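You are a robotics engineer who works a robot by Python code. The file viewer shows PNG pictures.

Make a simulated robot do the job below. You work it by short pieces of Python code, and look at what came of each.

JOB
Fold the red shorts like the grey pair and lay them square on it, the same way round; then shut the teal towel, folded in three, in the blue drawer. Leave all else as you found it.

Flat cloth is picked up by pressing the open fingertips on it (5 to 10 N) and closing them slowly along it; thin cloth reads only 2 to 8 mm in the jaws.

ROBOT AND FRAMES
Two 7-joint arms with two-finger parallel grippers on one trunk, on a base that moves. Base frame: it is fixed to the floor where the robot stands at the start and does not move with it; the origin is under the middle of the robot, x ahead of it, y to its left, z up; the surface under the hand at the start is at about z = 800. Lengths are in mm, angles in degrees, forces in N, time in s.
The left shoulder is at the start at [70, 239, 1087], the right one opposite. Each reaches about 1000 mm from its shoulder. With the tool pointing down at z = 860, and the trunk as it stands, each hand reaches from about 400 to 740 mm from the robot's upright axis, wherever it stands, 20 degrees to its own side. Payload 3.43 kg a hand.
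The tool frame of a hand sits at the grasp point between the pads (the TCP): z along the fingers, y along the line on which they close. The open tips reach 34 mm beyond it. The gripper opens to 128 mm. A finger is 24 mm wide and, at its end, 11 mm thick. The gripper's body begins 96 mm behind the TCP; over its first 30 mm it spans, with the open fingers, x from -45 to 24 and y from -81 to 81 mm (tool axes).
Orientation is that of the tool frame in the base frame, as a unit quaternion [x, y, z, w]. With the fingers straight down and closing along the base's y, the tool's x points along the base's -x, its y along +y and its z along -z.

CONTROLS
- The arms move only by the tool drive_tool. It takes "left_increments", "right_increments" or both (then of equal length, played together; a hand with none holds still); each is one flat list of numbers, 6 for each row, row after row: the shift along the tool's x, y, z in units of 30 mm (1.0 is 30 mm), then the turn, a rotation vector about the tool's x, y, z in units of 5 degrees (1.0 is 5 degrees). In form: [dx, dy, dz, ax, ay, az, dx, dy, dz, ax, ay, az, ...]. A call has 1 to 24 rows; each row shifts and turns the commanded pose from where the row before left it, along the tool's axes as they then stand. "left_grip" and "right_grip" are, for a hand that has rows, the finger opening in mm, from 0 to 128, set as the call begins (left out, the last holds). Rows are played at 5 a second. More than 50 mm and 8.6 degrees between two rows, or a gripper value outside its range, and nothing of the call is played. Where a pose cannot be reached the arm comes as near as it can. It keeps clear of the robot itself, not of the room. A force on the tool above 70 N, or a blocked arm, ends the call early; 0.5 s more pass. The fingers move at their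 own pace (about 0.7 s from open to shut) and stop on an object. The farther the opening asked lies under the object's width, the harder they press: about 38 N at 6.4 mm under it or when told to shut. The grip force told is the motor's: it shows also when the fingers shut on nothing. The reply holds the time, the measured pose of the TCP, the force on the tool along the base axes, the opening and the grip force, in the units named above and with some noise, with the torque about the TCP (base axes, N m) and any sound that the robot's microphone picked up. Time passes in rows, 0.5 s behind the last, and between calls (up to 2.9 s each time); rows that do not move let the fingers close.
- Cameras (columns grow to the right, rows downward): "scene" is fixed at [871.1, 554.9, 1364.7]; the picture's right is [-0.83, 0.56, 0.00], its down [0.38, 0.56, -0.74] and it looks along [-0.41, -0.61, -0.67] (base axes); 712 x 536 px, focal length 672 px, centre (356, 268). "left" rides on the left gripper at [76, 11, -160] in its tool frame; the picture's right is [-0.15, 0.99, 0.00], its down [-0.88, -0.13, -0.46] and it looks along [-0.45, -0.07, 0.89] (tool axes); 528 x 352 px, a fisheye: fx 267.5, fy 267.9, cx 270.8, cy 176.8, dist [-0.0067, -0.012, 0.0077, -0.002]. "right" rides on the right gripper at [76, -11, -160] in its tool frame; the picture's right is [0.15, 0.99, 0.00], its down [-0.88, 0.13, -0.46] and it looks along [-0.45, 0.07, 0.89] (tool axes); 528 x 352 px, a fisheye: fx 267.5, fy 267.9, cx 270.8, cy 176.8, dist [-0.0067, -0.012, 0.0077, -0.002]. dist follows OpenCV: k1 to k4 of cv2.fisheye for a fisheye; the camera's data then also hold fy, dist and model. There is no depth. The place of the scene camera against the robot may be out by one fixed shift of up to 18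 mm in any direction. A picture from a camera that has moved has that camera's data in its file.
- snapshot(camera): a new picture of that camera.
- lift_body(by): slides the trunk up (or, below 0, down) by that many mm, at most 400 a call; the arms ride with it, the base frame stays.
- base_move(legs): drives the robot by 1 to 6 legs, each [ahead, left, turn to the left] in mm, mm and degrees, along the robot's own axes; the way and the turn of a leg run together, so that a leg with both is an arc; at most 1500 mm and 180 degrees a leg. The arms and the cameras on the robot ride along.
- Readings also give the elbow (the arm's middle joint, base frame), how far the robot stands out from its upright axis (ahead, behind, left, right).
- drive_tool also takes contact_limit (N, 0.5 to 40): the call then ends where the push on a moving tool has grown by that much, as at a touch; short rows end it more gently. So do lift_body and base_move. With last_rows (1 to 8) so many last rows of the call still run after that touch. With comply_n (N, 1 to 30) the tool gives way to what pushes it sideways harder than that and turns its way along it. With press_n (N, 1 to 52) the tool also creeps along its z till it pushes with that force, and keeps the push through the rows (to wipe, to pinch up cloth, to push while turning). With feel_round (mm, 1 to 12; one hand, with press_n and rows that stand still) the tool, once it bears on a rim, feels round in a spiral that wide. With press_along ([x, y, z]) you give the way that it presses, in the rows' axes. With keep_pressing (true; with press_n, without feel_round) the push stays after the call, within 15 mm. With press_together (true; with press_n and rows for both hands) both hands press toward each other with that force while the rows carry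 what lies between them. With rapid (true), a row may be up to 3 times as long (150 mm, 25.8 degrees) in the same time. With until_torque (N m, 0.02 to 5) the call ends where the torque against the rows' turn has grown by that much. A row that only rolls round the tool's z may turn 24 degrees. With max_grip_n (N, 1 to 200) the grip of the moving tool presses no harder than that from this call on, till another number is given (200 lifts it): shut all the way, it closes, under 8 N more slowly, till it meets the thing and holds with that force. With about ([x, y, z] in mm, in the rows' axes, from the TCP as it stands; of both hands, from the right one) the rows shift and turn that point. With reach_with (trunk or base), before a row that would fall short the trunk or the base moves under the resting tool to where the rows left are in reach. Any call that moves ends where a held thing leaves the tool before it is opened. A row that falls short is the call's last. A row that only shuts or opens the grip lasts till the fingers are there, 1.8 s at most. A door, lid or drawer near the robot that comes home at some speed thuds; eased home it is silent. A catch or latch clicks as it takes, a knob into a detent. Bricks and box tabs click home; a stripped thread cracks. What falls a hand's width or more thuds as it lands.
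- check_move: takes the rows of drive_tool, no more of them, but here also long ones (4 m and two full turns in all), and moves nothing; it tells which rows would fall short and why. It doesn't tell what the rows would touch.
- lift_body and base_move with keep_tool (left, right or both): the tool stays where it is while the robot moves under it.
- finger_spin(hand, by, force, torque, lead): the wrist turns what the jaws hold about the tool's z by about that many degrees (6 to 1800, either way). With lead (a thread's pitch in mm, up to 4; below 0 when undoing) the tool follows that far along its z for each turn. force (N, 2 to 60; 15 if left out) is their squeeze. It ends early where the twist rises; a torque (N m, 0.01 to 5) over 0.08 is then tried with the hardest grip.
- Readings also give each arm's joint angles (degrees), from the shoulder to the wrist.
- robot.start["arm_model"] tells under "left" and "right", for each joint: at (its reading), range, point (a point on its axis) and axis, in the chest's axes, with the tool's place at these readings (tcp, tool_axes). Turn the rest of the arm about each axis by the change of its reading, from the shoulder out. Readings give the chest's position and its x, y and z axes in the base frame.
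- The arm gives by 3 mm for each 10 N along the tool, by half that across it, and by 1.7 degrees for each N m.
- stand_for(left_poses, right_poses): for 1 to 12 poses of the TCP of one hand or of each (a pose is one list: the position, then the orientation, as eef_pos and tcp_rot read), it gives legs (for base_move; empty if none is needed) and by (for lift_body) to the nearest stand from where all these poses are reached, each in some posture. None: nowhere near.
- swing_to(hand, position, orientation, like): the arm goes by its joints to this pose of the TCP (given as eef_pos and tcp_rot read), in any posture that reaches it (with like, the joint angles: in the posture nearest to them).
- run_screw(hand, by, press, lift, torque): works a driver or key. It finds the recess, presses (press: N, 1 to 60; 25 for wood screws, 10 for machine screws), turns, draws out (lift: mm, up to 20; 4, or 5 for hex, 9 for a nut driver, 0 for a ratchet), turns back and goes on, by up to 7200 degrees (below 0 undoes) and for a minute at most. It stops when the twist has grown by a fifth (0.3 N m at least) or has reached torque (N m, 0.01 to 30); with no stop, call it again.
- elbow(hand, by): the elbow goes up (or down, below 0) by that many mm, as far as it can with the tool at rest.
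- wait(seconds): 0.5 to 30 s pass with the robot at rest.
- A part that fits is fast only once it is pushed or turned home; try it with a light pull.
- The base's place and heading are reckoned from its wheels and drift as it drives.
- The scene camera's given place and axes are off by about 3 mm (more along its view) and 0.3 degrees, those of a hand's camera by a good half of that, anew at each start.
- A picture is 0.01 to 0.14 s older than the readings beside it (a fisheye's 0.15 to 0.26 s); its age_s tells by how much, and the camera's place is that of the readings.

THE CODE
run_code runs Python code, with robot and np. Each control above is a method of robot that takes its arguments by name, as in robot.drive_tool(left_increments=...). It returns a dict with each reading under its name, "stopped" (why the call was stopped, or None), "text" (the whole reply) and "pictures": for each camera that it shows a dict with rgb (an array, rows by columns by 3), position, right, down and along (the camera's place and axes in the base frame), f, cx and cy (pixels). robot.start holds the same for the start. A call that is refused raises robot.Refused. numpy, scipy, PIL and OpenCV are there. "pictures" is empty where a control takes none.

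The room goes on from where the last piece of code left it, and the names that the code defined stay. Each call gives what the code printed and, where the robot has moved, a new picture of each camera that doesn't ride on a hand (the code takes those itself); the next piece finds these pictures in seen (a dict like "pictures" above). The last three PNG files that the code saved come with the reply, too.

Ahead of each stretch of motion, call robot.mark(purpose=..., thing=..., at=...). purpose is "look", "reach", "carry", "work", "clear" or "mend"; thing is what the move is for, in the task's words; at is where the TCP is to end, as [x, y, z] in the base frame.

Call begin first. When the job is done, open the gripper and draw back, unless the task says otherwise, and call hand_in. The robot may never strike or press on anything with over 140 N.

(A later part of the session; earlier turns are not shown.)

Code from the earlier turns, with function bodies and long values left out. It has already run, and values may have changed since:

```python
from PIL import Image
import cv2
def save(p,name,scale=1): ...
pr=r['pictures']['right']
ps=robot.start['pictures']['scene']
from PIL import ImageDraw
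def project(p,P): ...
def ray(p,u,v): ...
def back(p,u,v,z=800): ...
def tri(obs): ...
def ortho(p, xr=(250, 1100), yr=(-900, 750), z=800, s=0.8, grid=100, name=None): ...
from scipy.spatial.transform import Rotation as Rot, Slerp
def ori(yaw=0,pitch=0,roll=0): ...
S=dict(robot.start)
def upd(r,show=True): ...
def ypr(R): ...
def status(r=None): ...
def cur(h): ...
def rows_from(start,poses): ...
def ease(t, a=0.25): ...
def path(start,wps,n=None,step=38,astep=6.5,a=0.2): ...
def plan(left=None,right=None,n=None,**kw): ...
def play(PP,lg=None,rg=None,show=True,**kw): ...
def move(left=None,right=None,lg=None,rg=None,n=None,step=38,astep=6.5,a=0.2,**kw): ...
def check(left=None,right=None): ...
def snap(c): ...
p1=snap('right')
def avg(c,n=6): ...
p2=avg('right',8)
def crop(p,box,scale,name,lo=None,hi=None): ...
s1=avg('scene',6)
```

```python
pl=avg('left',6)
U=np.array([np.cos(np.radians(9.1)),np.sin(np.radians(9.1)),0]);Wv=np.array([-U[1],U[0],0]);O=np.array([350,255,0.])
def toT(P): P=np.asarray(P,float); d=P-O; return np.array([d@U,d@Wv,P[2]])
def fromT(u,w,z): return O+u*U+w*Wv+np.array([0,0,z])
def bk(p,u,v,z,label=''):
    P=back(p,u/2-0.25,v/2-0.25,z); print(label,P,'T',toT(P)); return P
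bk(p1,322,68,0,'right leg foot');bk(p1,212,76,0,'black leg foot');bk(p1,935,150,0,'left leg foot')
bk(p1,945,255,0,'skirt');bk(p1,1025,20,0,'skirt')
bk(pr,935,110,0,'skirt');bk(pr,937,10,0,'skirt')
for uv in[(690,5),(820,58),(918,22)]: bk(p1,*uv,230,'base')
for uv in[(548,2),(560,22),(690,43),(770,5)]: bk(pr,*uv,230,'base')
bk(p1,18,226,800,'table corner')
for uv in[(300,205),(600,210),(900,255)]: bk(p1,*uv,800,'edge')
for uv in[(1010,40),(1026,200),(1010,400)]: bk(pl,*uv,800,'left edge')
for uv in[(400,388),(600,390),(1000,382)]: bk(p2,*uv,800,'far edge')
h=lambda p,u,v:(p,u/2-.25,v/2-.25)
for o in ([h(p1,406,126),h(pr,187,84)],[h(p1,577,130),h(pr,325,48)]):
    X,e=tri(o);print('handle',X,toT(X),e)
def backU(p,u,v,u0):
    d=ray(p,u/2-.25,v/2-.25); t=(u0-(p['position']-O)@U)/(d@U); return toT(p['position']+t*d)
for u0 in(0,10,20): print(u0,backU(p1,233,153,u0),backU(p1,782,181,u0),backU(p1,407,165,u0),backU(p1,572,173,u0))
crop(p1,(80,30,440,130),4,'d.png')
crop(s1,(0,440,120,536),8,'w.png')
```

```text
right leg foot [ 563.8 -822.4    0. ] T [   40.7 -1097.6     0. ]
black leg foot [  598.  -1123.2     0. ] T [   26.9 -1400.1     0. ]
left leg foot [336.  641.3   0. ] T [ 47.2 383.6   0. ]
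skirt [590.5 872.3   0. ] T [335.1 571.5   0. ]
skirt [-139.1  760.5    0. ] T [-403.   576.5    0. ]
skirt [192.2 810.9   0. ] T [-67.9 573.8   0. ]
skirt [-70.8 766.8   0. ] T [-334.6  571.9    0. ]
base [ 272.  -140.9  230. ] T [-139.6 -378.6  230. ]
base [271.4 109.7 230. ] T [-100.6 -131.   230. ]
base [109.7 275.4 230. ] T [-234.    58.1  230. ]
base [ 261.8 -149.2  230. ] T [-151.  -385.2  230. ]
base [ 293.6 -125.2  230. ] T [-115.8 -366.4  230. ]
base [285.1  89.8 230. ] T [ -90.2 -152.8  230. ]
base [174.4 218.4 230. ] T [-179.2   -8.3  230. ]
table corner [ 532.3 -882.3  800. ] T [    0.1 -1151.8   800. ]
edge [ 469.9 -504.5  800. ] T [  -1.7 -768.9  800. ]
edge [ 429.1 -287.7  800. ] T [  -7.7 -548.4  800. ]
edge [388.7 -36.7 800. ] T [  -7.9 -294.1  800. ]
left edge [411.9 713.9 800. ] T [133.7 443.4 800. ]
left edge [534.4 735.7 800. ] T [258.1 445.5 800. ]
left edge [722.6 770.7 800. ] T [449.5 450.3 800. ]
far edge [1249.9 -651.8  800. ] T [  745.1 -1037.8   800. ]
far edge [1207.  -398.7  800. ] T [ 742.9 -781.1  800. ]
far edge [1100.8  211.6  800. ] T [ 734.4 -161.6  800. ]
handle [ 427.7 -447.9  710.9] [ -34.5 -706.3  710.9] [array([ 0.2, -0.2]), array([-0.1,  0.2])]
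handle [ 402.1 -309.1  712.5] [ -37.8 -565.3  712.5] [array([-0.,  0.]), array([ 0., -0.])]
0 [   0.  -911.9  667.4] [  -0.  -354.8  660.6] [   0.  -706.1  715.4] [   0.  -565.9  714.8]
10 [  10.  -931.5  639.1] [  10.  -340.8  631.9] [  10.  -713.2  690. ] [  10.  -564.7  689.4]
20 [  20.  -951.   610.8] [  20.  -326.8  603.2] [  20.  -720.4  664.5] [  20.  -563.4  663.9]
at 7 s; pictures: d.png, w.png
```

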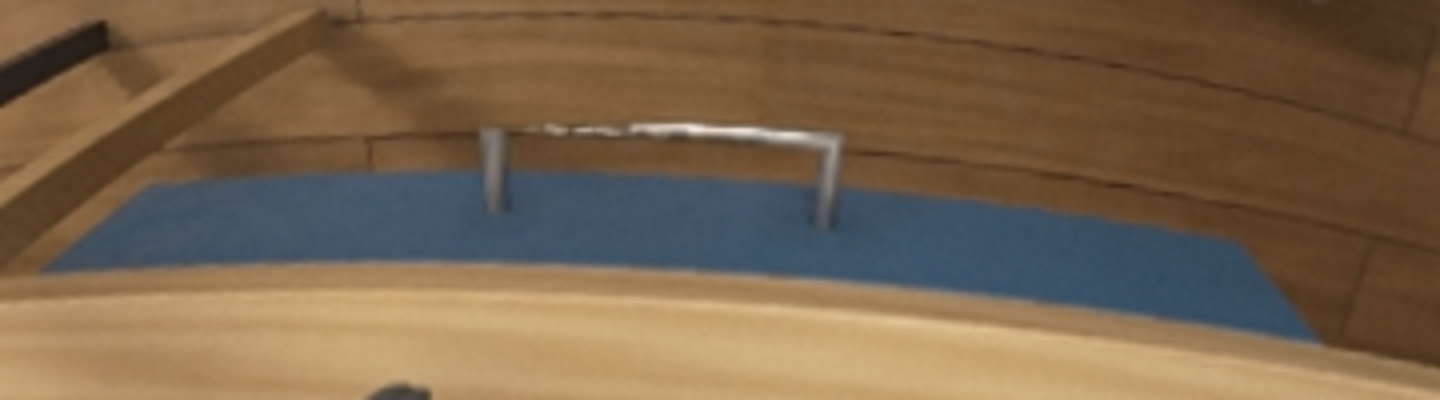

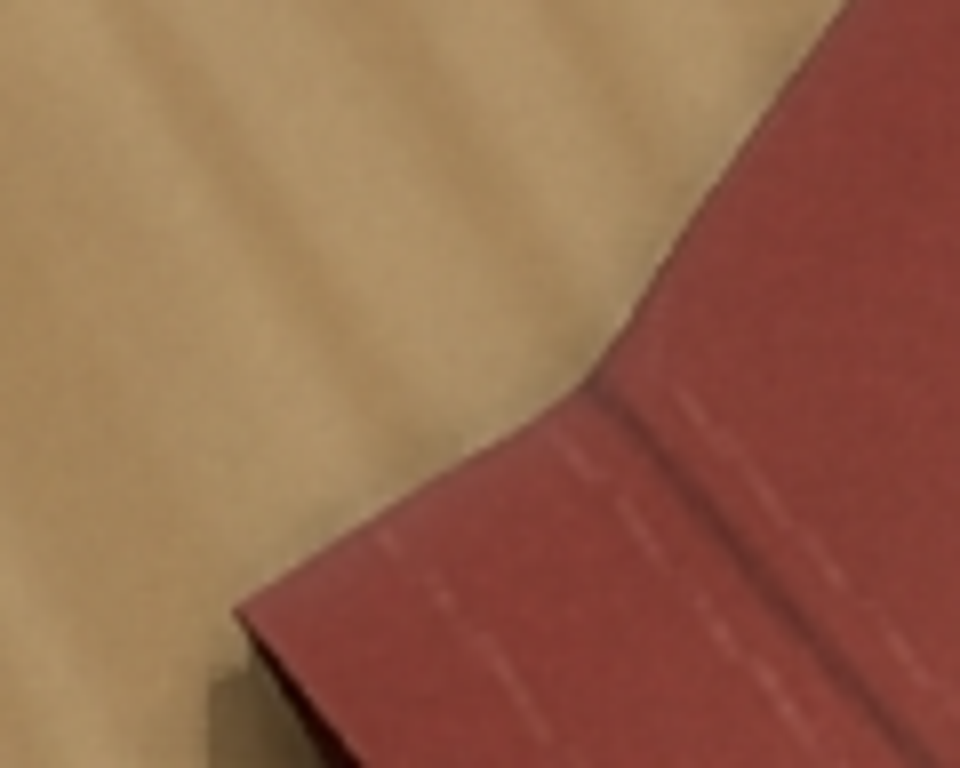

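```python
from scipy.optimize import least_squares
feats={'hemRo':([h(pr,665,213),h(pl,52,285),h(p1,838,346)],(697,440)),
'hemRi':([h(pr,980,239),h(pl,305,120),h(p1,1014,362)],None),
'hemLi':([h(pr,1026,248),h(pl,412,73)],(1150,752)),
'crotch':([h(pr,947,431),h(pl,470,380),h(p1,958,466)],(852,931)),
'notch':([h(pr,677,455),h(pl,172,458)],(490,600))}
X3=[];UV=[]
for k,(o,s_) in feats.items():
    X,e=tri(o);print(k,X,toT(X),e)
    if s_: X3.append(X);UV.append(np.array(s_)/2-.25)
X3.append(back(p1,8.75,112.75,800));UV.append(np.array([218,47])/2-.25)
# finger tips of start picture
for X,uv in(((537.8,358.8-69.5,904.5),(1012,703)),((537.8,358.8+69.5,904.5),(1258,940)),((507.8,-121.4-69.5,934.8),(545,186)),((507.8,-121.4+69.5,934.8),(657,279))):
    X3.append(np.array(X));UV.append(np.array(uv)/2-.25)
def adj(p,x):
    q=dict(p);R=Rot.from_rotvec(np.radians(x[3:6]));q['position']=p['position']+x[:3]
    for k in('right','down','along'):q[k]=R.apply(p[k])
    return q
def res(x): return np.r_[(project(adj(ps,x),np.array(X3))-np.array(UV)).ravel()/2,x[:3]/15,x[3:]/0.3]
sol=least_squares(res,np.zeros(6));SC=sol.x;print(np.round(SC,2),(project(adj(ps,SC),np.array(X3))-np.array(UV)))
def orthoT(p,ur=(-100,800),wr=(-1200,500),z=803,s=0.8,grid=100,name=None,pts=()):
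    H=int((ur[1]-ur[0])*s);W=int((wr[1]-wr[0])*s)
    uu=ur[1]-(np.arange(H)+.5)/s;ww=wr[1]-(np.arange(W)+.5)/s
    P=O+uu[:,None,None]*U+ww[None,:,None]*Wv+np.array([0,0,z])
    uv=project(p,P).astype(np.float32)
    im=Image.fromarray(cv2.remap(p['rgb'],uv[...,0],uv[...,1],cv2.INTER_CUBIC))
    d=ImageDraw.Draw(im,'RGBA')
    if grid:
        for x in range(int(np.ceil(ur[0]/grid))*grid,int(ur[1])+1,grid):
            v=(ur[1]-x)*s; d.line([(0,v),(W,v)],fill=(255,255,255,70)); d.text((2,v),str(x),fill=(0,0,255,255))
        for y in range(int(np.ceil(wr[0]/grid))*grid,int(wr[1])+1,grid):
            u=(wr[1]-y)*s; d.line([(u,0),(u,H)],fill=(255,255,255,70)); d.text((u+2,2),str(y),fill=(0,0,255,255))
    for poly in pts:
        q=[((wr[1]-a[1])*s,(ur[1]-a[0])*s) for a in poly]
        if len(q)>1: d.line(q,fill=(255,255,0,255),width=1)
        else: d.ellipse([q[0][0]-3,q[0][1]-3,q[0][0]+3,q[0][1]+3],outline=(255,255,0,255))
    if name: im.save(name)
    return im
def scene(n=1): return adj(avg('scene',n),SC)
s1c=adj(s1,SC)
orthoT(s1c,(0,700),(-600,450),s=1.3,grid=50,name='a.png');orthoT(pl,(0,700),(-600,450),s=1.3,grid=50,name='b.png');orthoT(p2,(250,750),(-1150,-250),z=812,s=1.5,grid=50,name='c.png')
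```

```text
hemRo [488.2 -46.2 803.6] [  88.9 -319.2  803.6] [array([0.6, 0.1]), array([-0.2,  0.3]), array([-0.2, -0.4])]
hemRi [444.2 231.2 795.8] [ 89.2 -38.4 795.8] [array([-0.8,  0.2]), array([-0.1,  1.8]), array([ 1.1, -0.6])]
hemLi [432.5 301.1 797.2] [ 88.7  32.5 797.2] [array([ 0.1, -0.4]), array([0.1, 0.7])]
crotch [625.4 297.2 796.4] [278.6  -1.9 796.4] [array([ 0.7, -0.2]), array([-0.1, -0.3]), array([-0.6,  0.2])]
notch [668.7   9.8 800.3] [ 275.9 -292.5  800.3] [array([ 0.2, -1.5]), array([0.1, 1.4])]
[ -6.4 -12.1  -1.9   0.2  -0.3   0.2] [[-0.9  2.2]
 [-2.6  4.1]
 [-0.9  3.7]
 [-0.2  3.1]
 [ 0.1 -2.4]
 [-0.6 -2.7]
 [ 2.  -5.6]
 [ 1.4 -0.6]
 [ 1.4 -0.3]]
at 7 s; pictures: a.png, b.png, c.png
```

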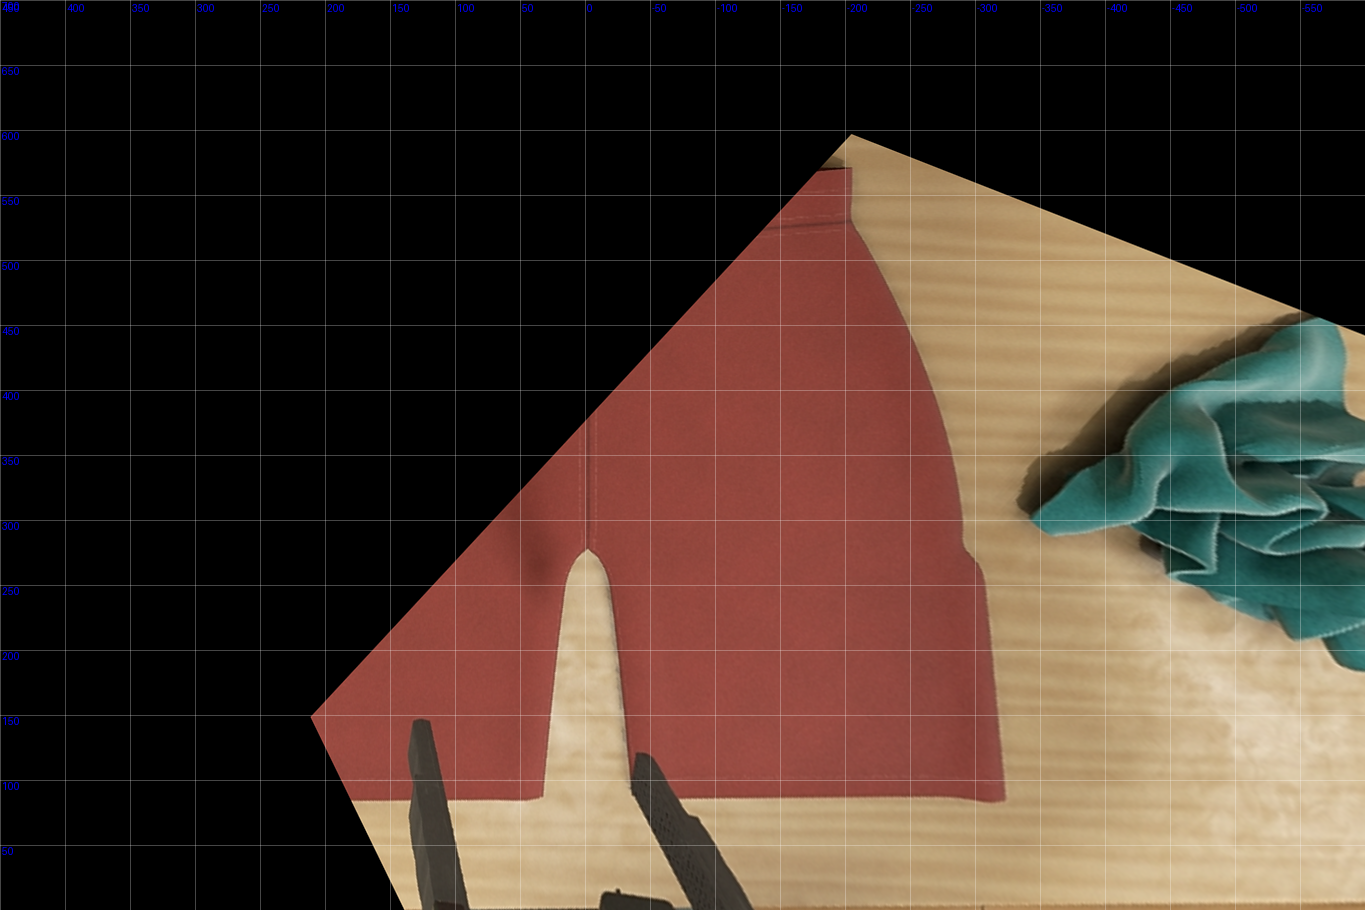

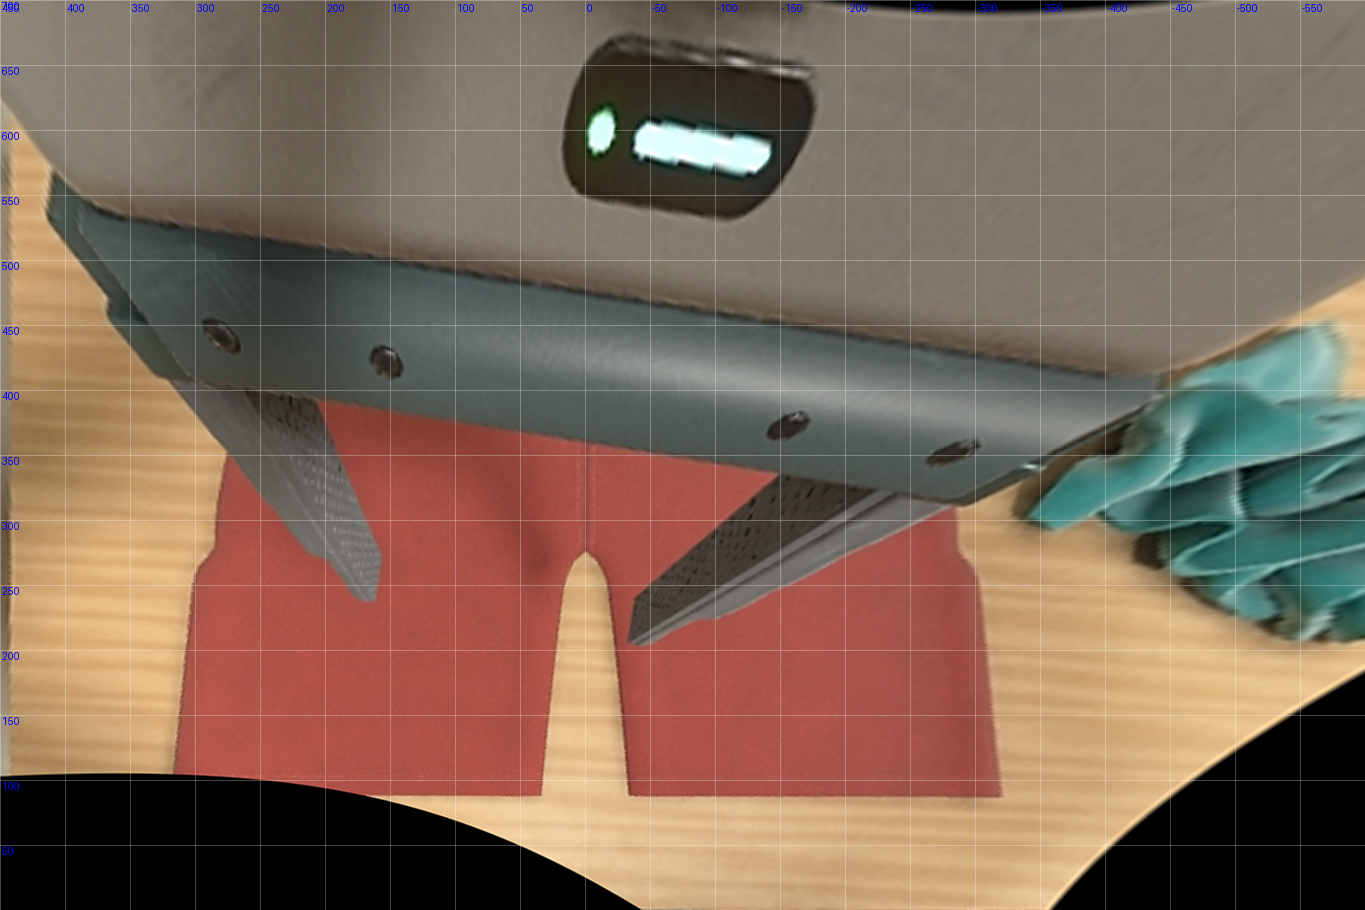

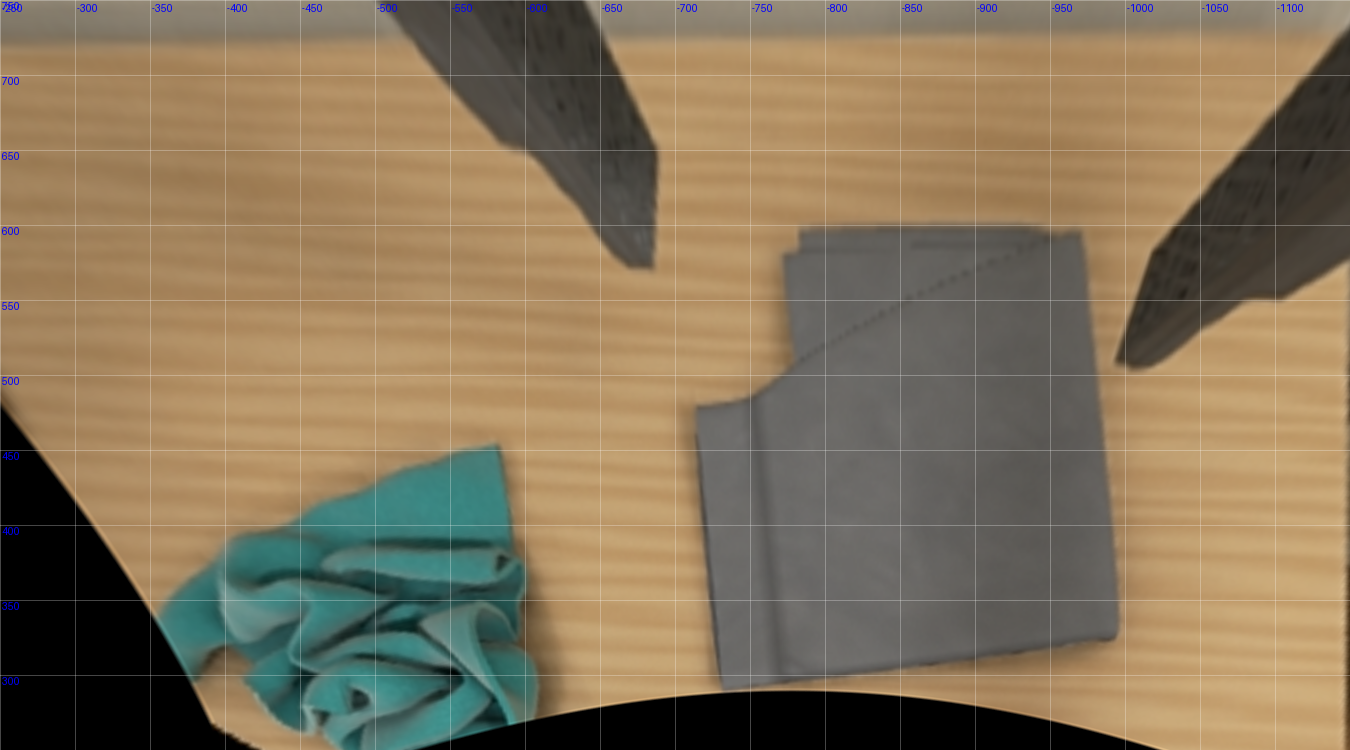

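```python
TH=9.1
def oT(yaw=0,pitch=0,roll=0): return ori(TH+yaw,pitch,roll)
def PT(u,w,z,yaw=0,pitch=0,roll=0): return (fromT(u,w,z),oT(yaw,pitch,roll))
def standB(u,w,hd): p=fromT(u,w,0); return np.array([p[0],p[1],hd+TH])
def baseT():
    b=S['robot x, y, heading']; t=toT([b[0],b[1],0]); return np.array([t[0],t[1],b[2]-TH])
def ride(pose,frm,to,dz=0):
    # pose held by robot standing at frm -> same arm posture with robot standing at to
    R=Rot.from_euler('z',to[2]-frm[2],degrees=True)
    return (R.apply(np.asarray(pose[0],float)-[frm[0],frm[1],0])+[to[0],to[1],dz],R*pose[1])
def here(pose,stand,dz=0): return ride(pose,stand,np.array(S['robot x, y, heading']),dz)
def leg_to(tgt,frm=None):
    b=np.array(S['robot x, y, heading']) if frm is None else frm
    th=np.radians(tgt[2]-b[2]); c,s=np.cos(np.radians(b[2])),np.sin(np.radians(b[2]))
    d=np.array([[c,s],[-s,c]])@(np.array(tgt[:2])-b[:2])
    if abs(th)>1e-4:
        V=np.array([[np.sin(th),-(1-np.cos(th))],[1-np.cos(th),np.sin(th)]])/th; d=np.linalg.solve(V,d)
    return [float(d[0]),float(d[1]),float(np.degrees(th))]
def tstat():
    print('base T',baseT())
    for h_ in('left','right'):
        p,R=cur(h_); e=ypr(R); e[0]-=TH; print(' ',h_,'T',toT(p),'ypr',e,'elbow',toT(S[h_+'_elbow']))
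A1=standB(-160,-440,48);A2=standB(-160,-190,48)
L=[here(PT(135,-283,980),A1),here(PT(135,-283,834),A1),here(PT(135,0,1080),A1),here(PT(135,0,1080),A2),here(PT(135,263,850,roll=-20),A2)]
Rr=[here(PT(520,-178,980),A1),here(PT(520,-178,834),A1),here(PT(520,0,980),A1),here(PT(520,0,980),A2),here(PT(520,158,850,roll=-20),A2)]
for a,b in zip(L,Rr): print(a[0],ypr(a[1]),b[0])
check(L,Rr); print(leg_to(A1)); tstat()
```

```text
[ 316.1 -115.8  980. ] [-48.1  -0.    0. ] [ 651.3 -332.3  980. ]
[ 316.1 -115.8  834. ] [-48.1  -0.    0. ] [ 651.3 -332.3  834. ]
[ 526.7   73.2 1080. ] [-48.1  -0.    0. ] [ 783.8 -213.4  980. ]
[ 340.6  -93.8 1080. ] [-48.1  -0.    0. ] [ 597.7 -380.3  980. ]
[536.4  81.9 850. ] [-48.1  -0.  -20. ] [ 715.3 -274.8  850. ]
every row is in reach
[136.37979563844405, -315.7112645295923, 57.2]
base T [-383.9 -197.9   -9.2]
  left T [201.5  72.  938.8] ypr [-9.  -0.1  0. ] elbow [   7.   347.3 1124. ]
  right T [ 336.6 -807.2 1059.3] ypr [-11.7  25.   -0. ] elbow [ -82.6 -768.6 1160. ]
at 7 s; pictures: scene
```

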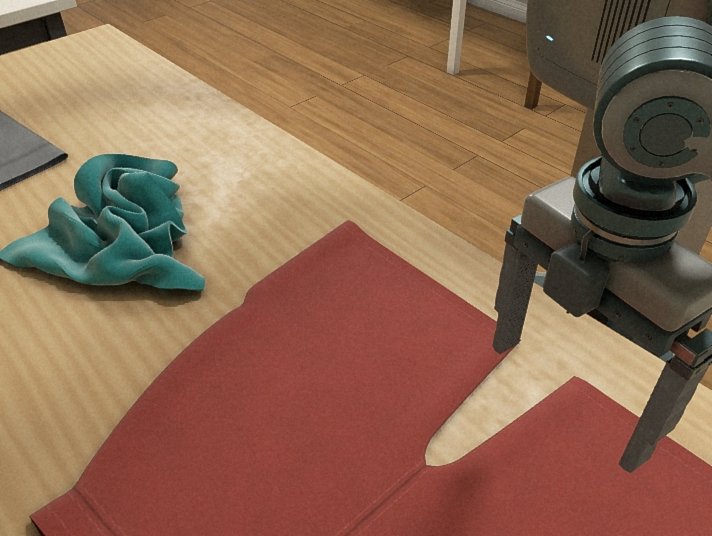

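```python
robot.mark(purpose='reach',thing='red shorts, right side seam',at=list(fromT(135,-282,980)))
Lp=here(PT(135,-282,980),A1);Rp=here(PT(538,-168,980),A1)
move(left=[((470,100,975),ori(-25)),Lp],right=[Rp],lg=44,rg=44)
tstat()
p3=avg('right',3);p4=avg('left',3);save(p3,'r.png',2);save(p4,'l.png',2)
print(S['stands out'])
```

```text
t 11.5 stopped None base [2.2, -1.1, -0.1] chest z 1086.7
  left [ 315.1 -115.5  980. ] ypr [-48.    0.    0.3] F [ 0.   0.1 -0.3] w 44.3 g 0.1 q [106  -4 -80 120 108 -90  77]
  right [ 671.8 -338.5  980.2] ypr [-48.2   0.   -0.1] F [ 0.2 -0.7  0.1] w 44.3 g 0.0 q [ 98  45 -82  83 -87 104 -93]
  > left joints allow a turn about the tool's z of: [250.0, -150.0]
  > right joints allow a turn about the tool's z of: [260.0, -70.0]
base T [-383.9 -197.9   -9.2]
  left T [ -93.1 -360.3  980. ] ypr [-57.1   0.    0.3] elbow [ 113.4  -95.1 1210. ]
  right T [ 223.9 -636.9  980.2] ypr [-57.3   0.   -0.1] elbow [ -78.7 -769.2 1135. ]
[740.0, 300.0, 300.0, 600.0]
at 11 s; pictures: scene, r.png, l.png
```

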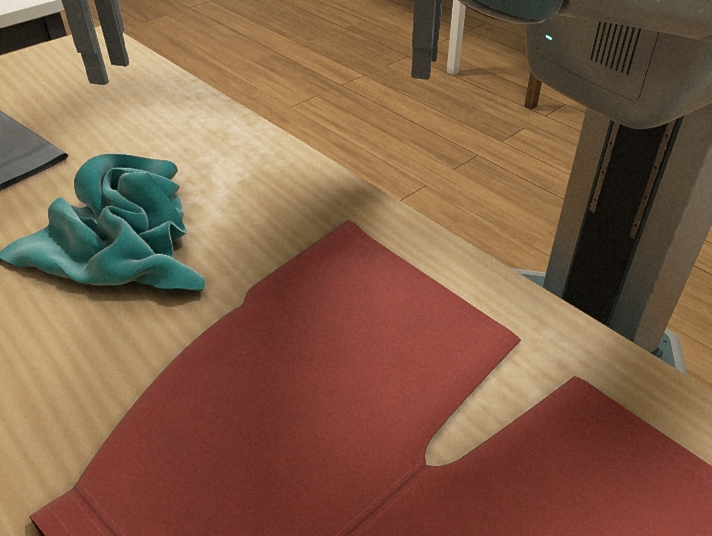

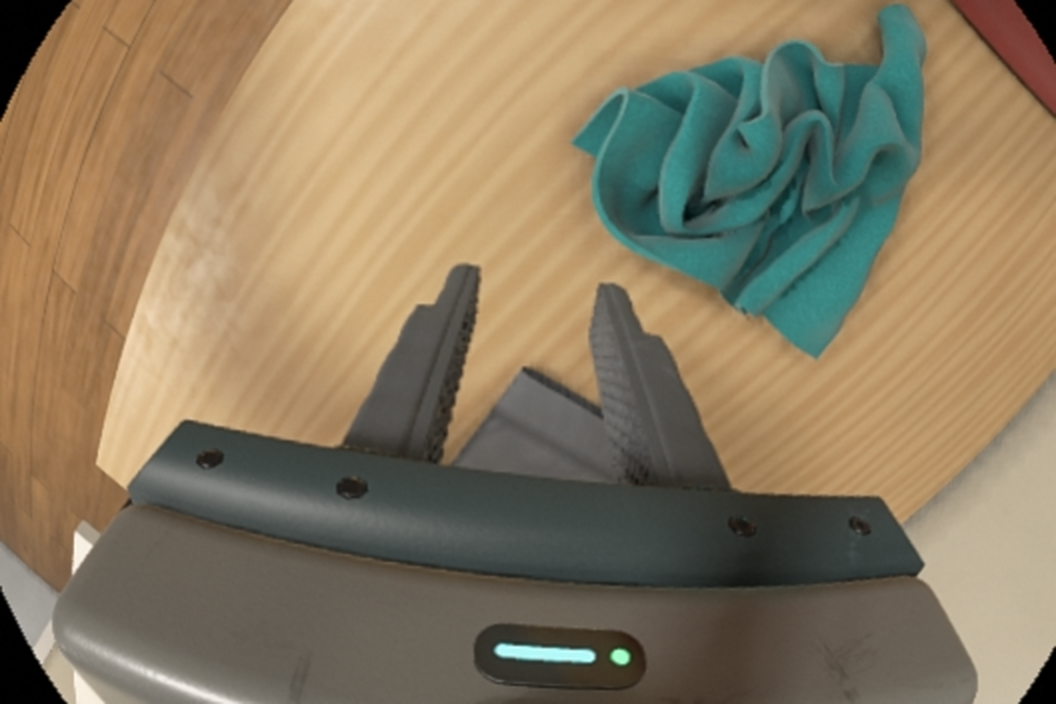

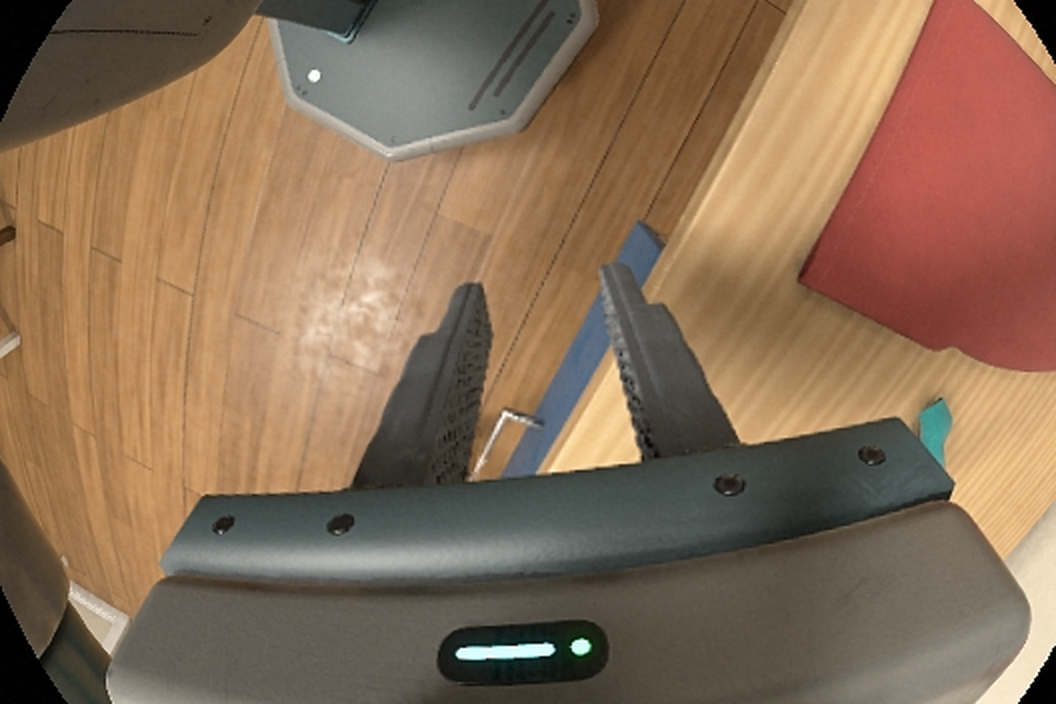

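```python
r=upd(robot.base_move(legs=[leg_to(A1)]));tstat()
p5=avg('right',3);p6=avg('left',3)
orthoT(p5,(250,750),(-500,250),s=1.5,grid=50,name='a.png');orthoT(p6,(-50,400),(-550,200),s=1.5,grid=50,name='b.png')
```

```text
t 14.8 stopped None base [257.2, -206.3, 57.4] chest z 1086.7
  left [525.8  -3.3 980.3] ypr [9.5 0.  0.2] F [-0.1 -0.1  0. ] w 44.3 g 0.1 q [106  -4 -80 120 108 -90  77]
  right [905.6 176.8 980.1] ypr [ 9.4  0.1 -0.1] F [ 0.3 -0.2  0. ] w 44.3 g 0.0 q [ 98  45 -82  83 -86 104 -92]
base T [-164.6 -440.8   48.3]
  left T [ 132.7 -282.9  980.3] ypr [0.4 0.  0.2] elbow [  19.7   34.3 1210. ]
  right T [ 536.2 -165.1  980.1] ypr [ 0.3  0.1 -0.1] elbow [ 485.5 -491.  1135. ]
at 15 s; pictures: scene, a.png, b.png
```

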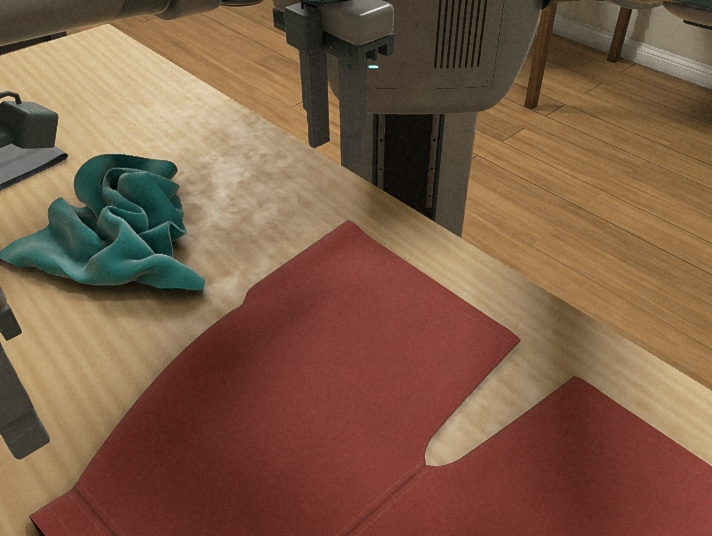

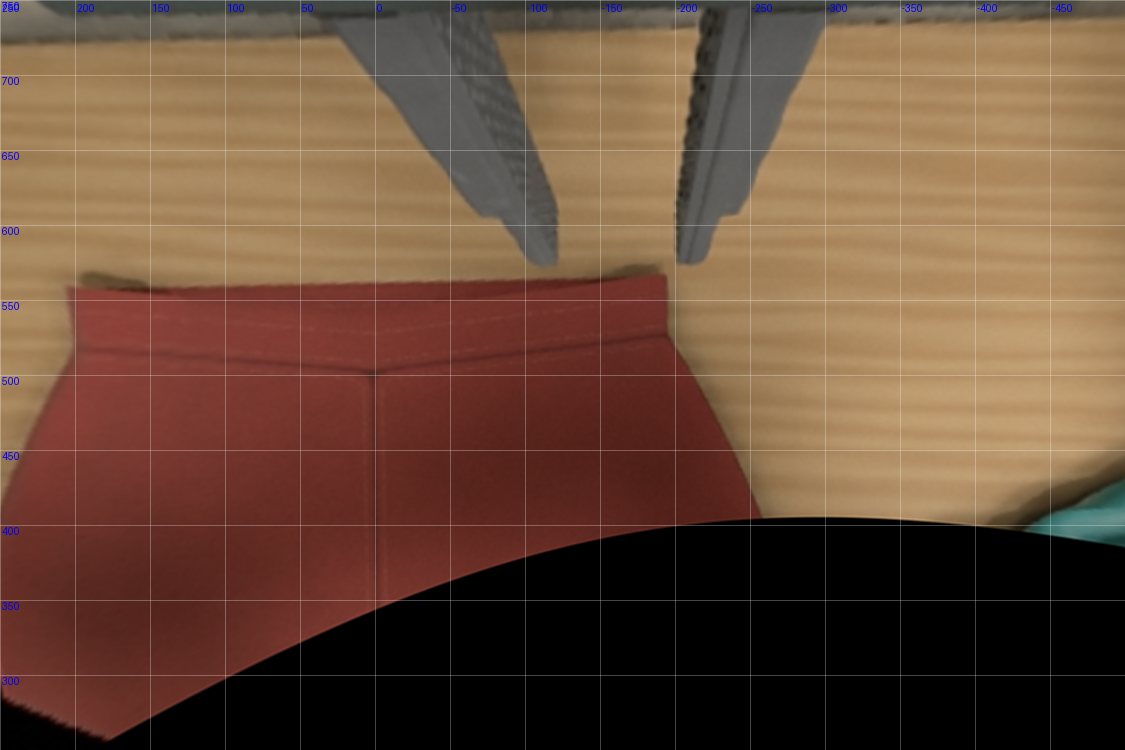

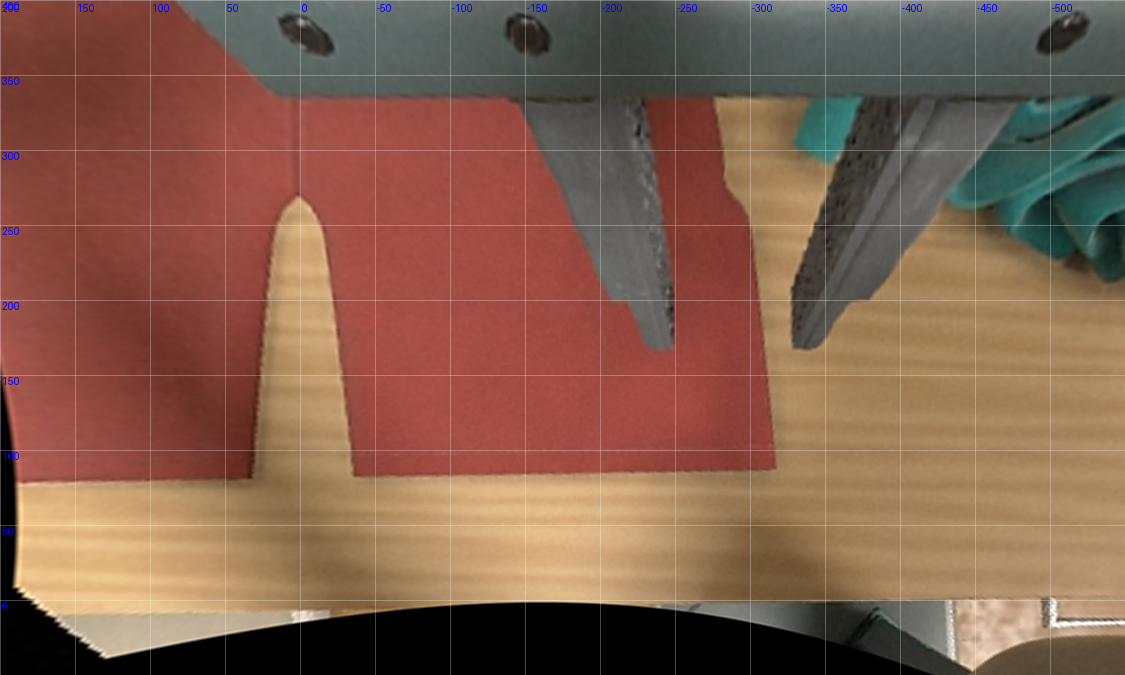

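```python
U0,W0,O0,TH0=U.copy(),Wv.copy(),O.copy(),9.1
def shiftT(du,dw,dth):
    # where the table frame's origin and heading now show in the present table coordinates
    global O,U,Wv,TH
    O=O+du*U+dw*Wv; TH=TH+dth
    U=np.array([np.cos(np.radians(TH)),np.sin(np.radians(TH)),0]);Wv=np.array([-U[1],U[0],0])
def toodo(p):
    q=dict(p);R=Rot.from_euler('z',TH-TH0,degrees=True);q['position']=R.apply(p['position']-O0)+O
    for k in('right','down','along'):q[k]=R.apply(p[k])
    return q
def scene(n=1): return toodo(adj(avg('scene',n),SC))
shiftT(-6.5,-3,1.0)
def still(hands,n,lg=None,rg=None,**kw):
    args={h_+'_increments':[0.0]*(6*n) for h_ in hands}
    if lg is not None: args['left_grip']=lg
    if rg is not None: args['right_grip']=rg
    return upd(robot.drive_tool(**args,**kw))
LR=('left','right')
robot.mark(purpose='reach',thing='red shorts, right side seam',at=list(fromT(135,-281,836)))
move(left=[PT(135,-281,852)],right=[PT(540,-166,852)])
still(LR,8,press_n=7);tstat()
save(snap('left'),'l.png',2);save(snap('right'),'r.png',2)
```

```text
t 16.2 stopped None base [257.4, -206.4, 57.4] chest z 1086.8
  left [526.3  -2.3 852.2] ypr [ 9.9  0.1 -0.1] F [-0.5  0.   0.3] w 44.3 g 0.0 q [ 96  -5 -94 124  92 -84  80]
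  right [903.9 181.9 852.1] ypr [ 9.9 -0.  -0.2] F [0.5 0.  0.1] w 44.3 g 0.0 q [ 87  46 -84  86 -93  94 -92]
  > left joints allow a turn about the tool's z of: [250.0, -90.0]
  > right joints allow a turn about the tool's z of: [260.0, -70.0]
t 18.3 stopped None base [257.3, -206.4, 57.4] chest z 1086.9
  left [526.   -2.4 836.6] ypr [10.   0.1 -0. ] F [-0.4 -1.1  4.3] w 44.1 g 0.1 q [ 94  -5 -95 123  90 -83  81]
  right [904.7 182.2 837. ] ypr [ 9.9  0.1 -0. ] F [ 0.5 -1.2  8.1] w 44.1 g 0.1 q [ 85  46 -84  86 -94  92 -93]
  > left joints allow a turn about the tool's z of: [250.0, -90.0]
  > right joints allow a turn about the tool's z of: [260.0, -70.0]
base T [-165.6 -435.1   47.3]
  left T [ 134.7 -281.4  836.6] ypr [-0.1  0.1 -0. ] elbow [  44.    41.9 1115. ]
  right T [ 539.9 -166.1  837. ] ypr [-0.2  0.1 -0. ] elbow [ 486.4 -502.1 1064. ]
at 18 s; pictures: scene, l.png, r.png
```

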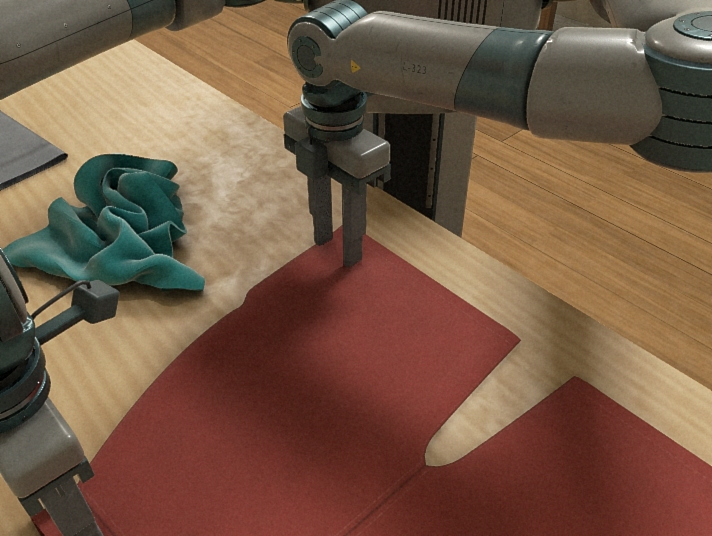

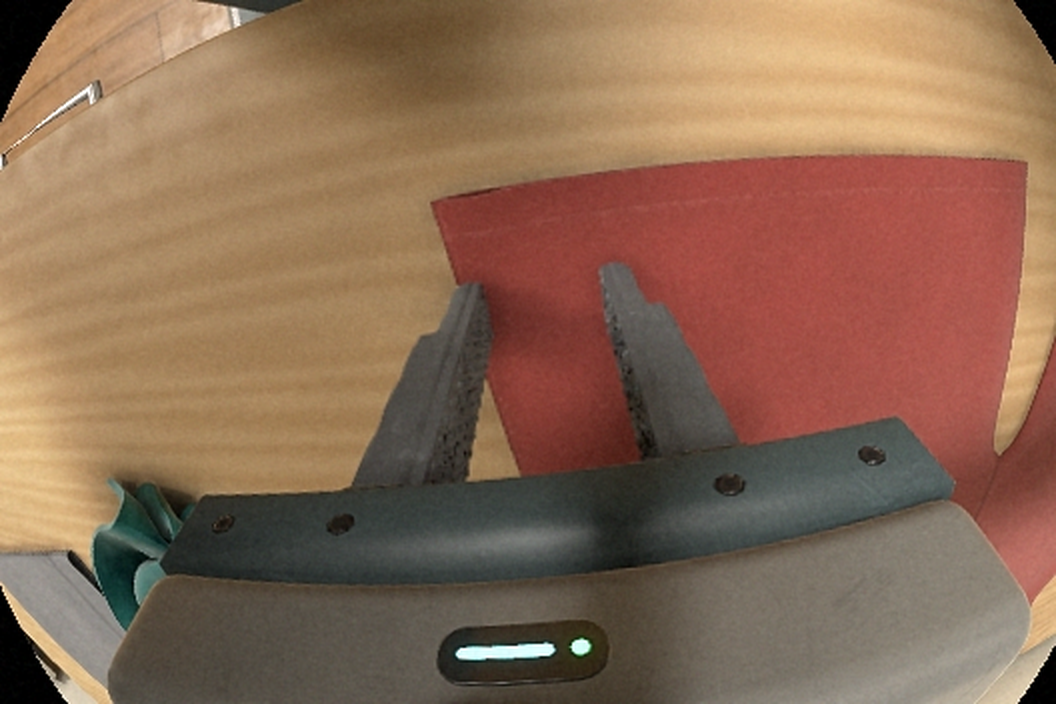

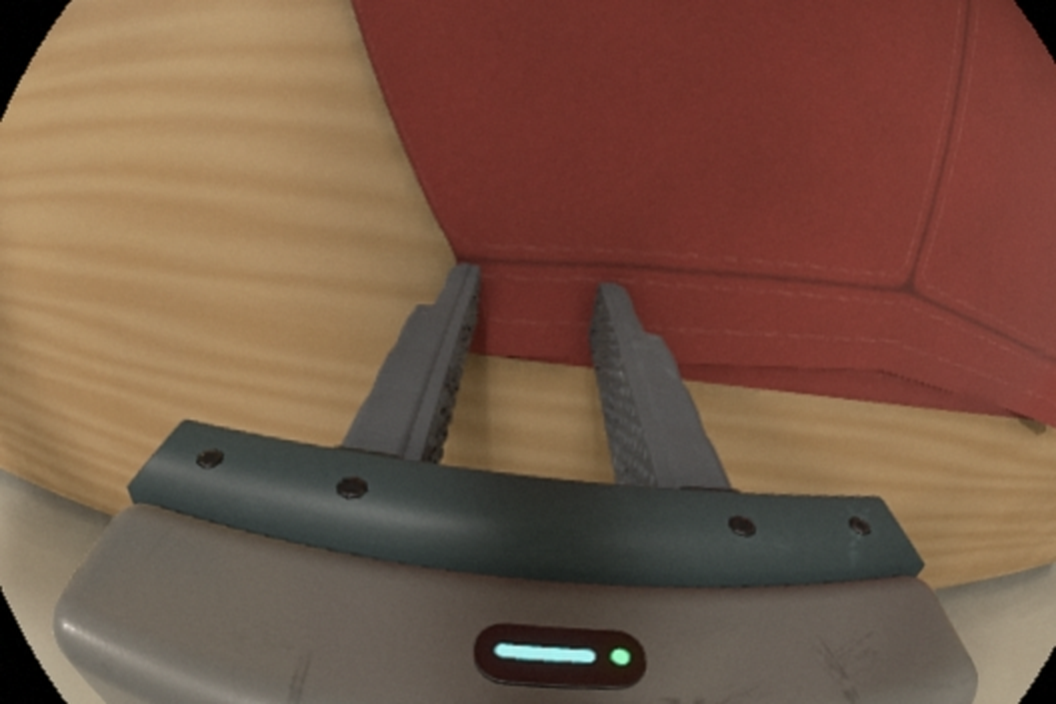

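```python
robot.mark(purpose='work',thing='red shorts: pinch the side seam',at=list(cur('left')[0]))
still(LR,2,press_n=7,keep_pressing=True)
still(LR,7,lg=0,rg=0,press_n=7,max_grip_n=35);tstat()
save(snap('left'),'l.png',2);save(snap('right'),'r.png',2)
```

```text
t 18.9 stopped None base [257.3, -206.4, 57.4] chest z 1086.8
  left [525.9  -2.4 836.5] ypr [10.   0.2  0.1] F [-0.5 -0.6  6. ] w 44.1 g 0.0 q [ 94  -5 -95 123  90 -83  81]
  right [904.7 182.2 837.1] ypr [ 9.9  0.1 -0. ] F [ 0.4 -1.3  7. ] w 44.1 g 0.0 q [ 85  46 -84  86 -94  92 -93]
  > left joints allow a turn about the tool's z of: [250.0, -90.0]
  > right joints allow a turn about the tool's z of: [260.0, -70.0]
t 25.3 stopped None base [257.3, -206.4, 57.4] chest z 1086.8
  left [526.4  -2.6 836.6] ypr [10.   0.2  0.2] F [ 0.8 -0.4  7. ] w 5.0 g 3.9 q [ 94  -5 -95 123  90 -83  81]
  right [903.9 182.5 837.7] ypr [10.   0.   0.1] F [-1.1  0.   7.4] w 6.7 g 6.9 q [ 85  46 -84  86 -94  92 -93]
  > left joints allow a turn about the tool's z of: [250.0, -90.0]
  > right joints allow a turn about the tool's z of: [260.0, -70.0]
base T [-165.6 -435.1   47.3]
  left T [ 135.  -281.7  836.6] ypr [-0.1  0.2  0.2] elbow [  44.8   40.8 1115. ]
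  right T [ 539.2 -165.6  837.7] ypr [-0.1  0.   0.1] elbow [ 486.4 -502.1 1064. ]
at 25 s; pictures: scene, l.png, r.png
```

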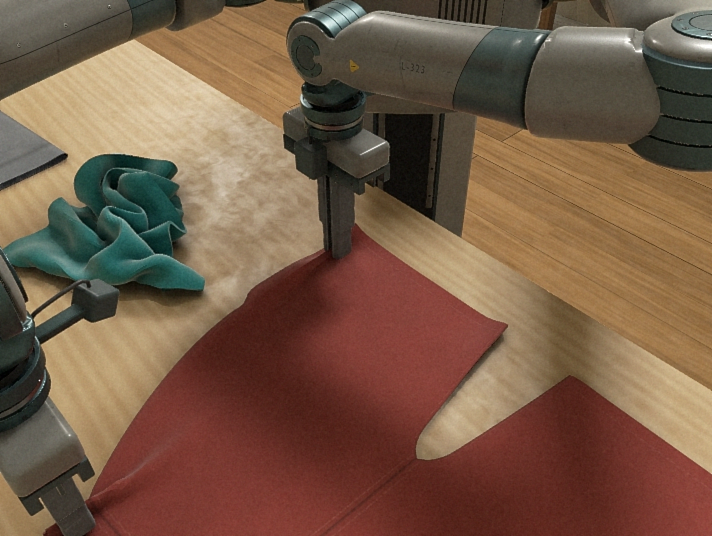

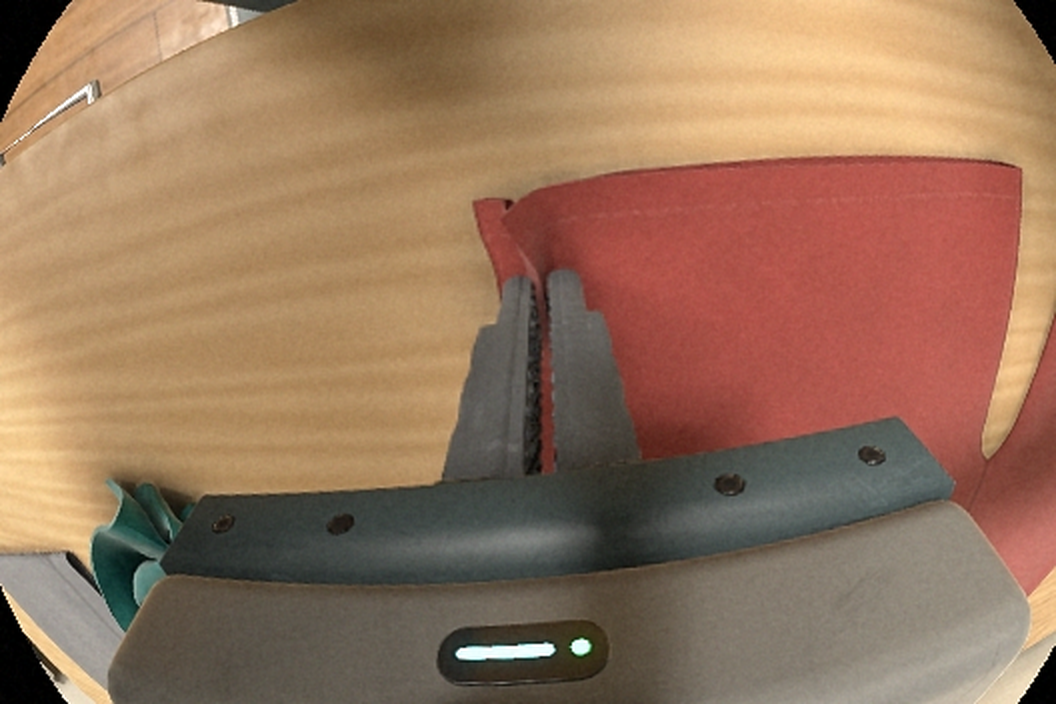

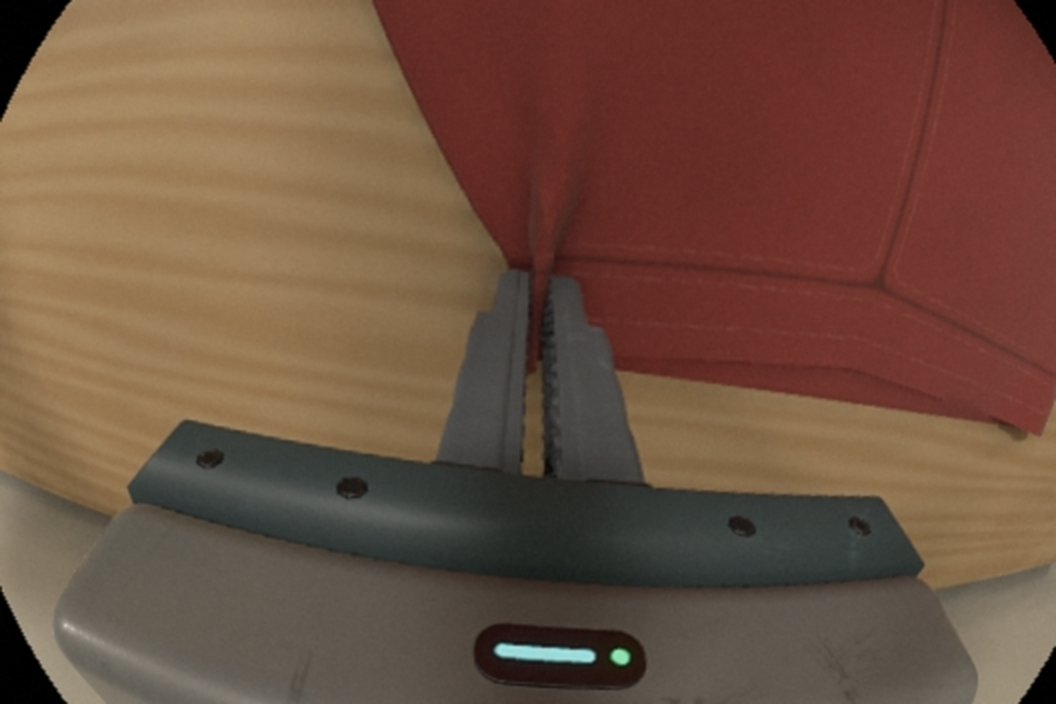

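```python
a=scene(3);b=avg('left',3);c=avg('right',3)
r=robot.snapshot(camera='left');print(r['text'])
orthoT(a,(0,650),(-400,250),s=1.5,grid=50,name='a.png');orthoT(b,(0,350),(-400,250),s=1.5,grid=50,name='b.png');orthoT(c,(350,650),(-400,250),s=1.5,grid=50,name='c.png')
```

```text
taken
at 25 s; pictures: a.png, b.png, c.png
```

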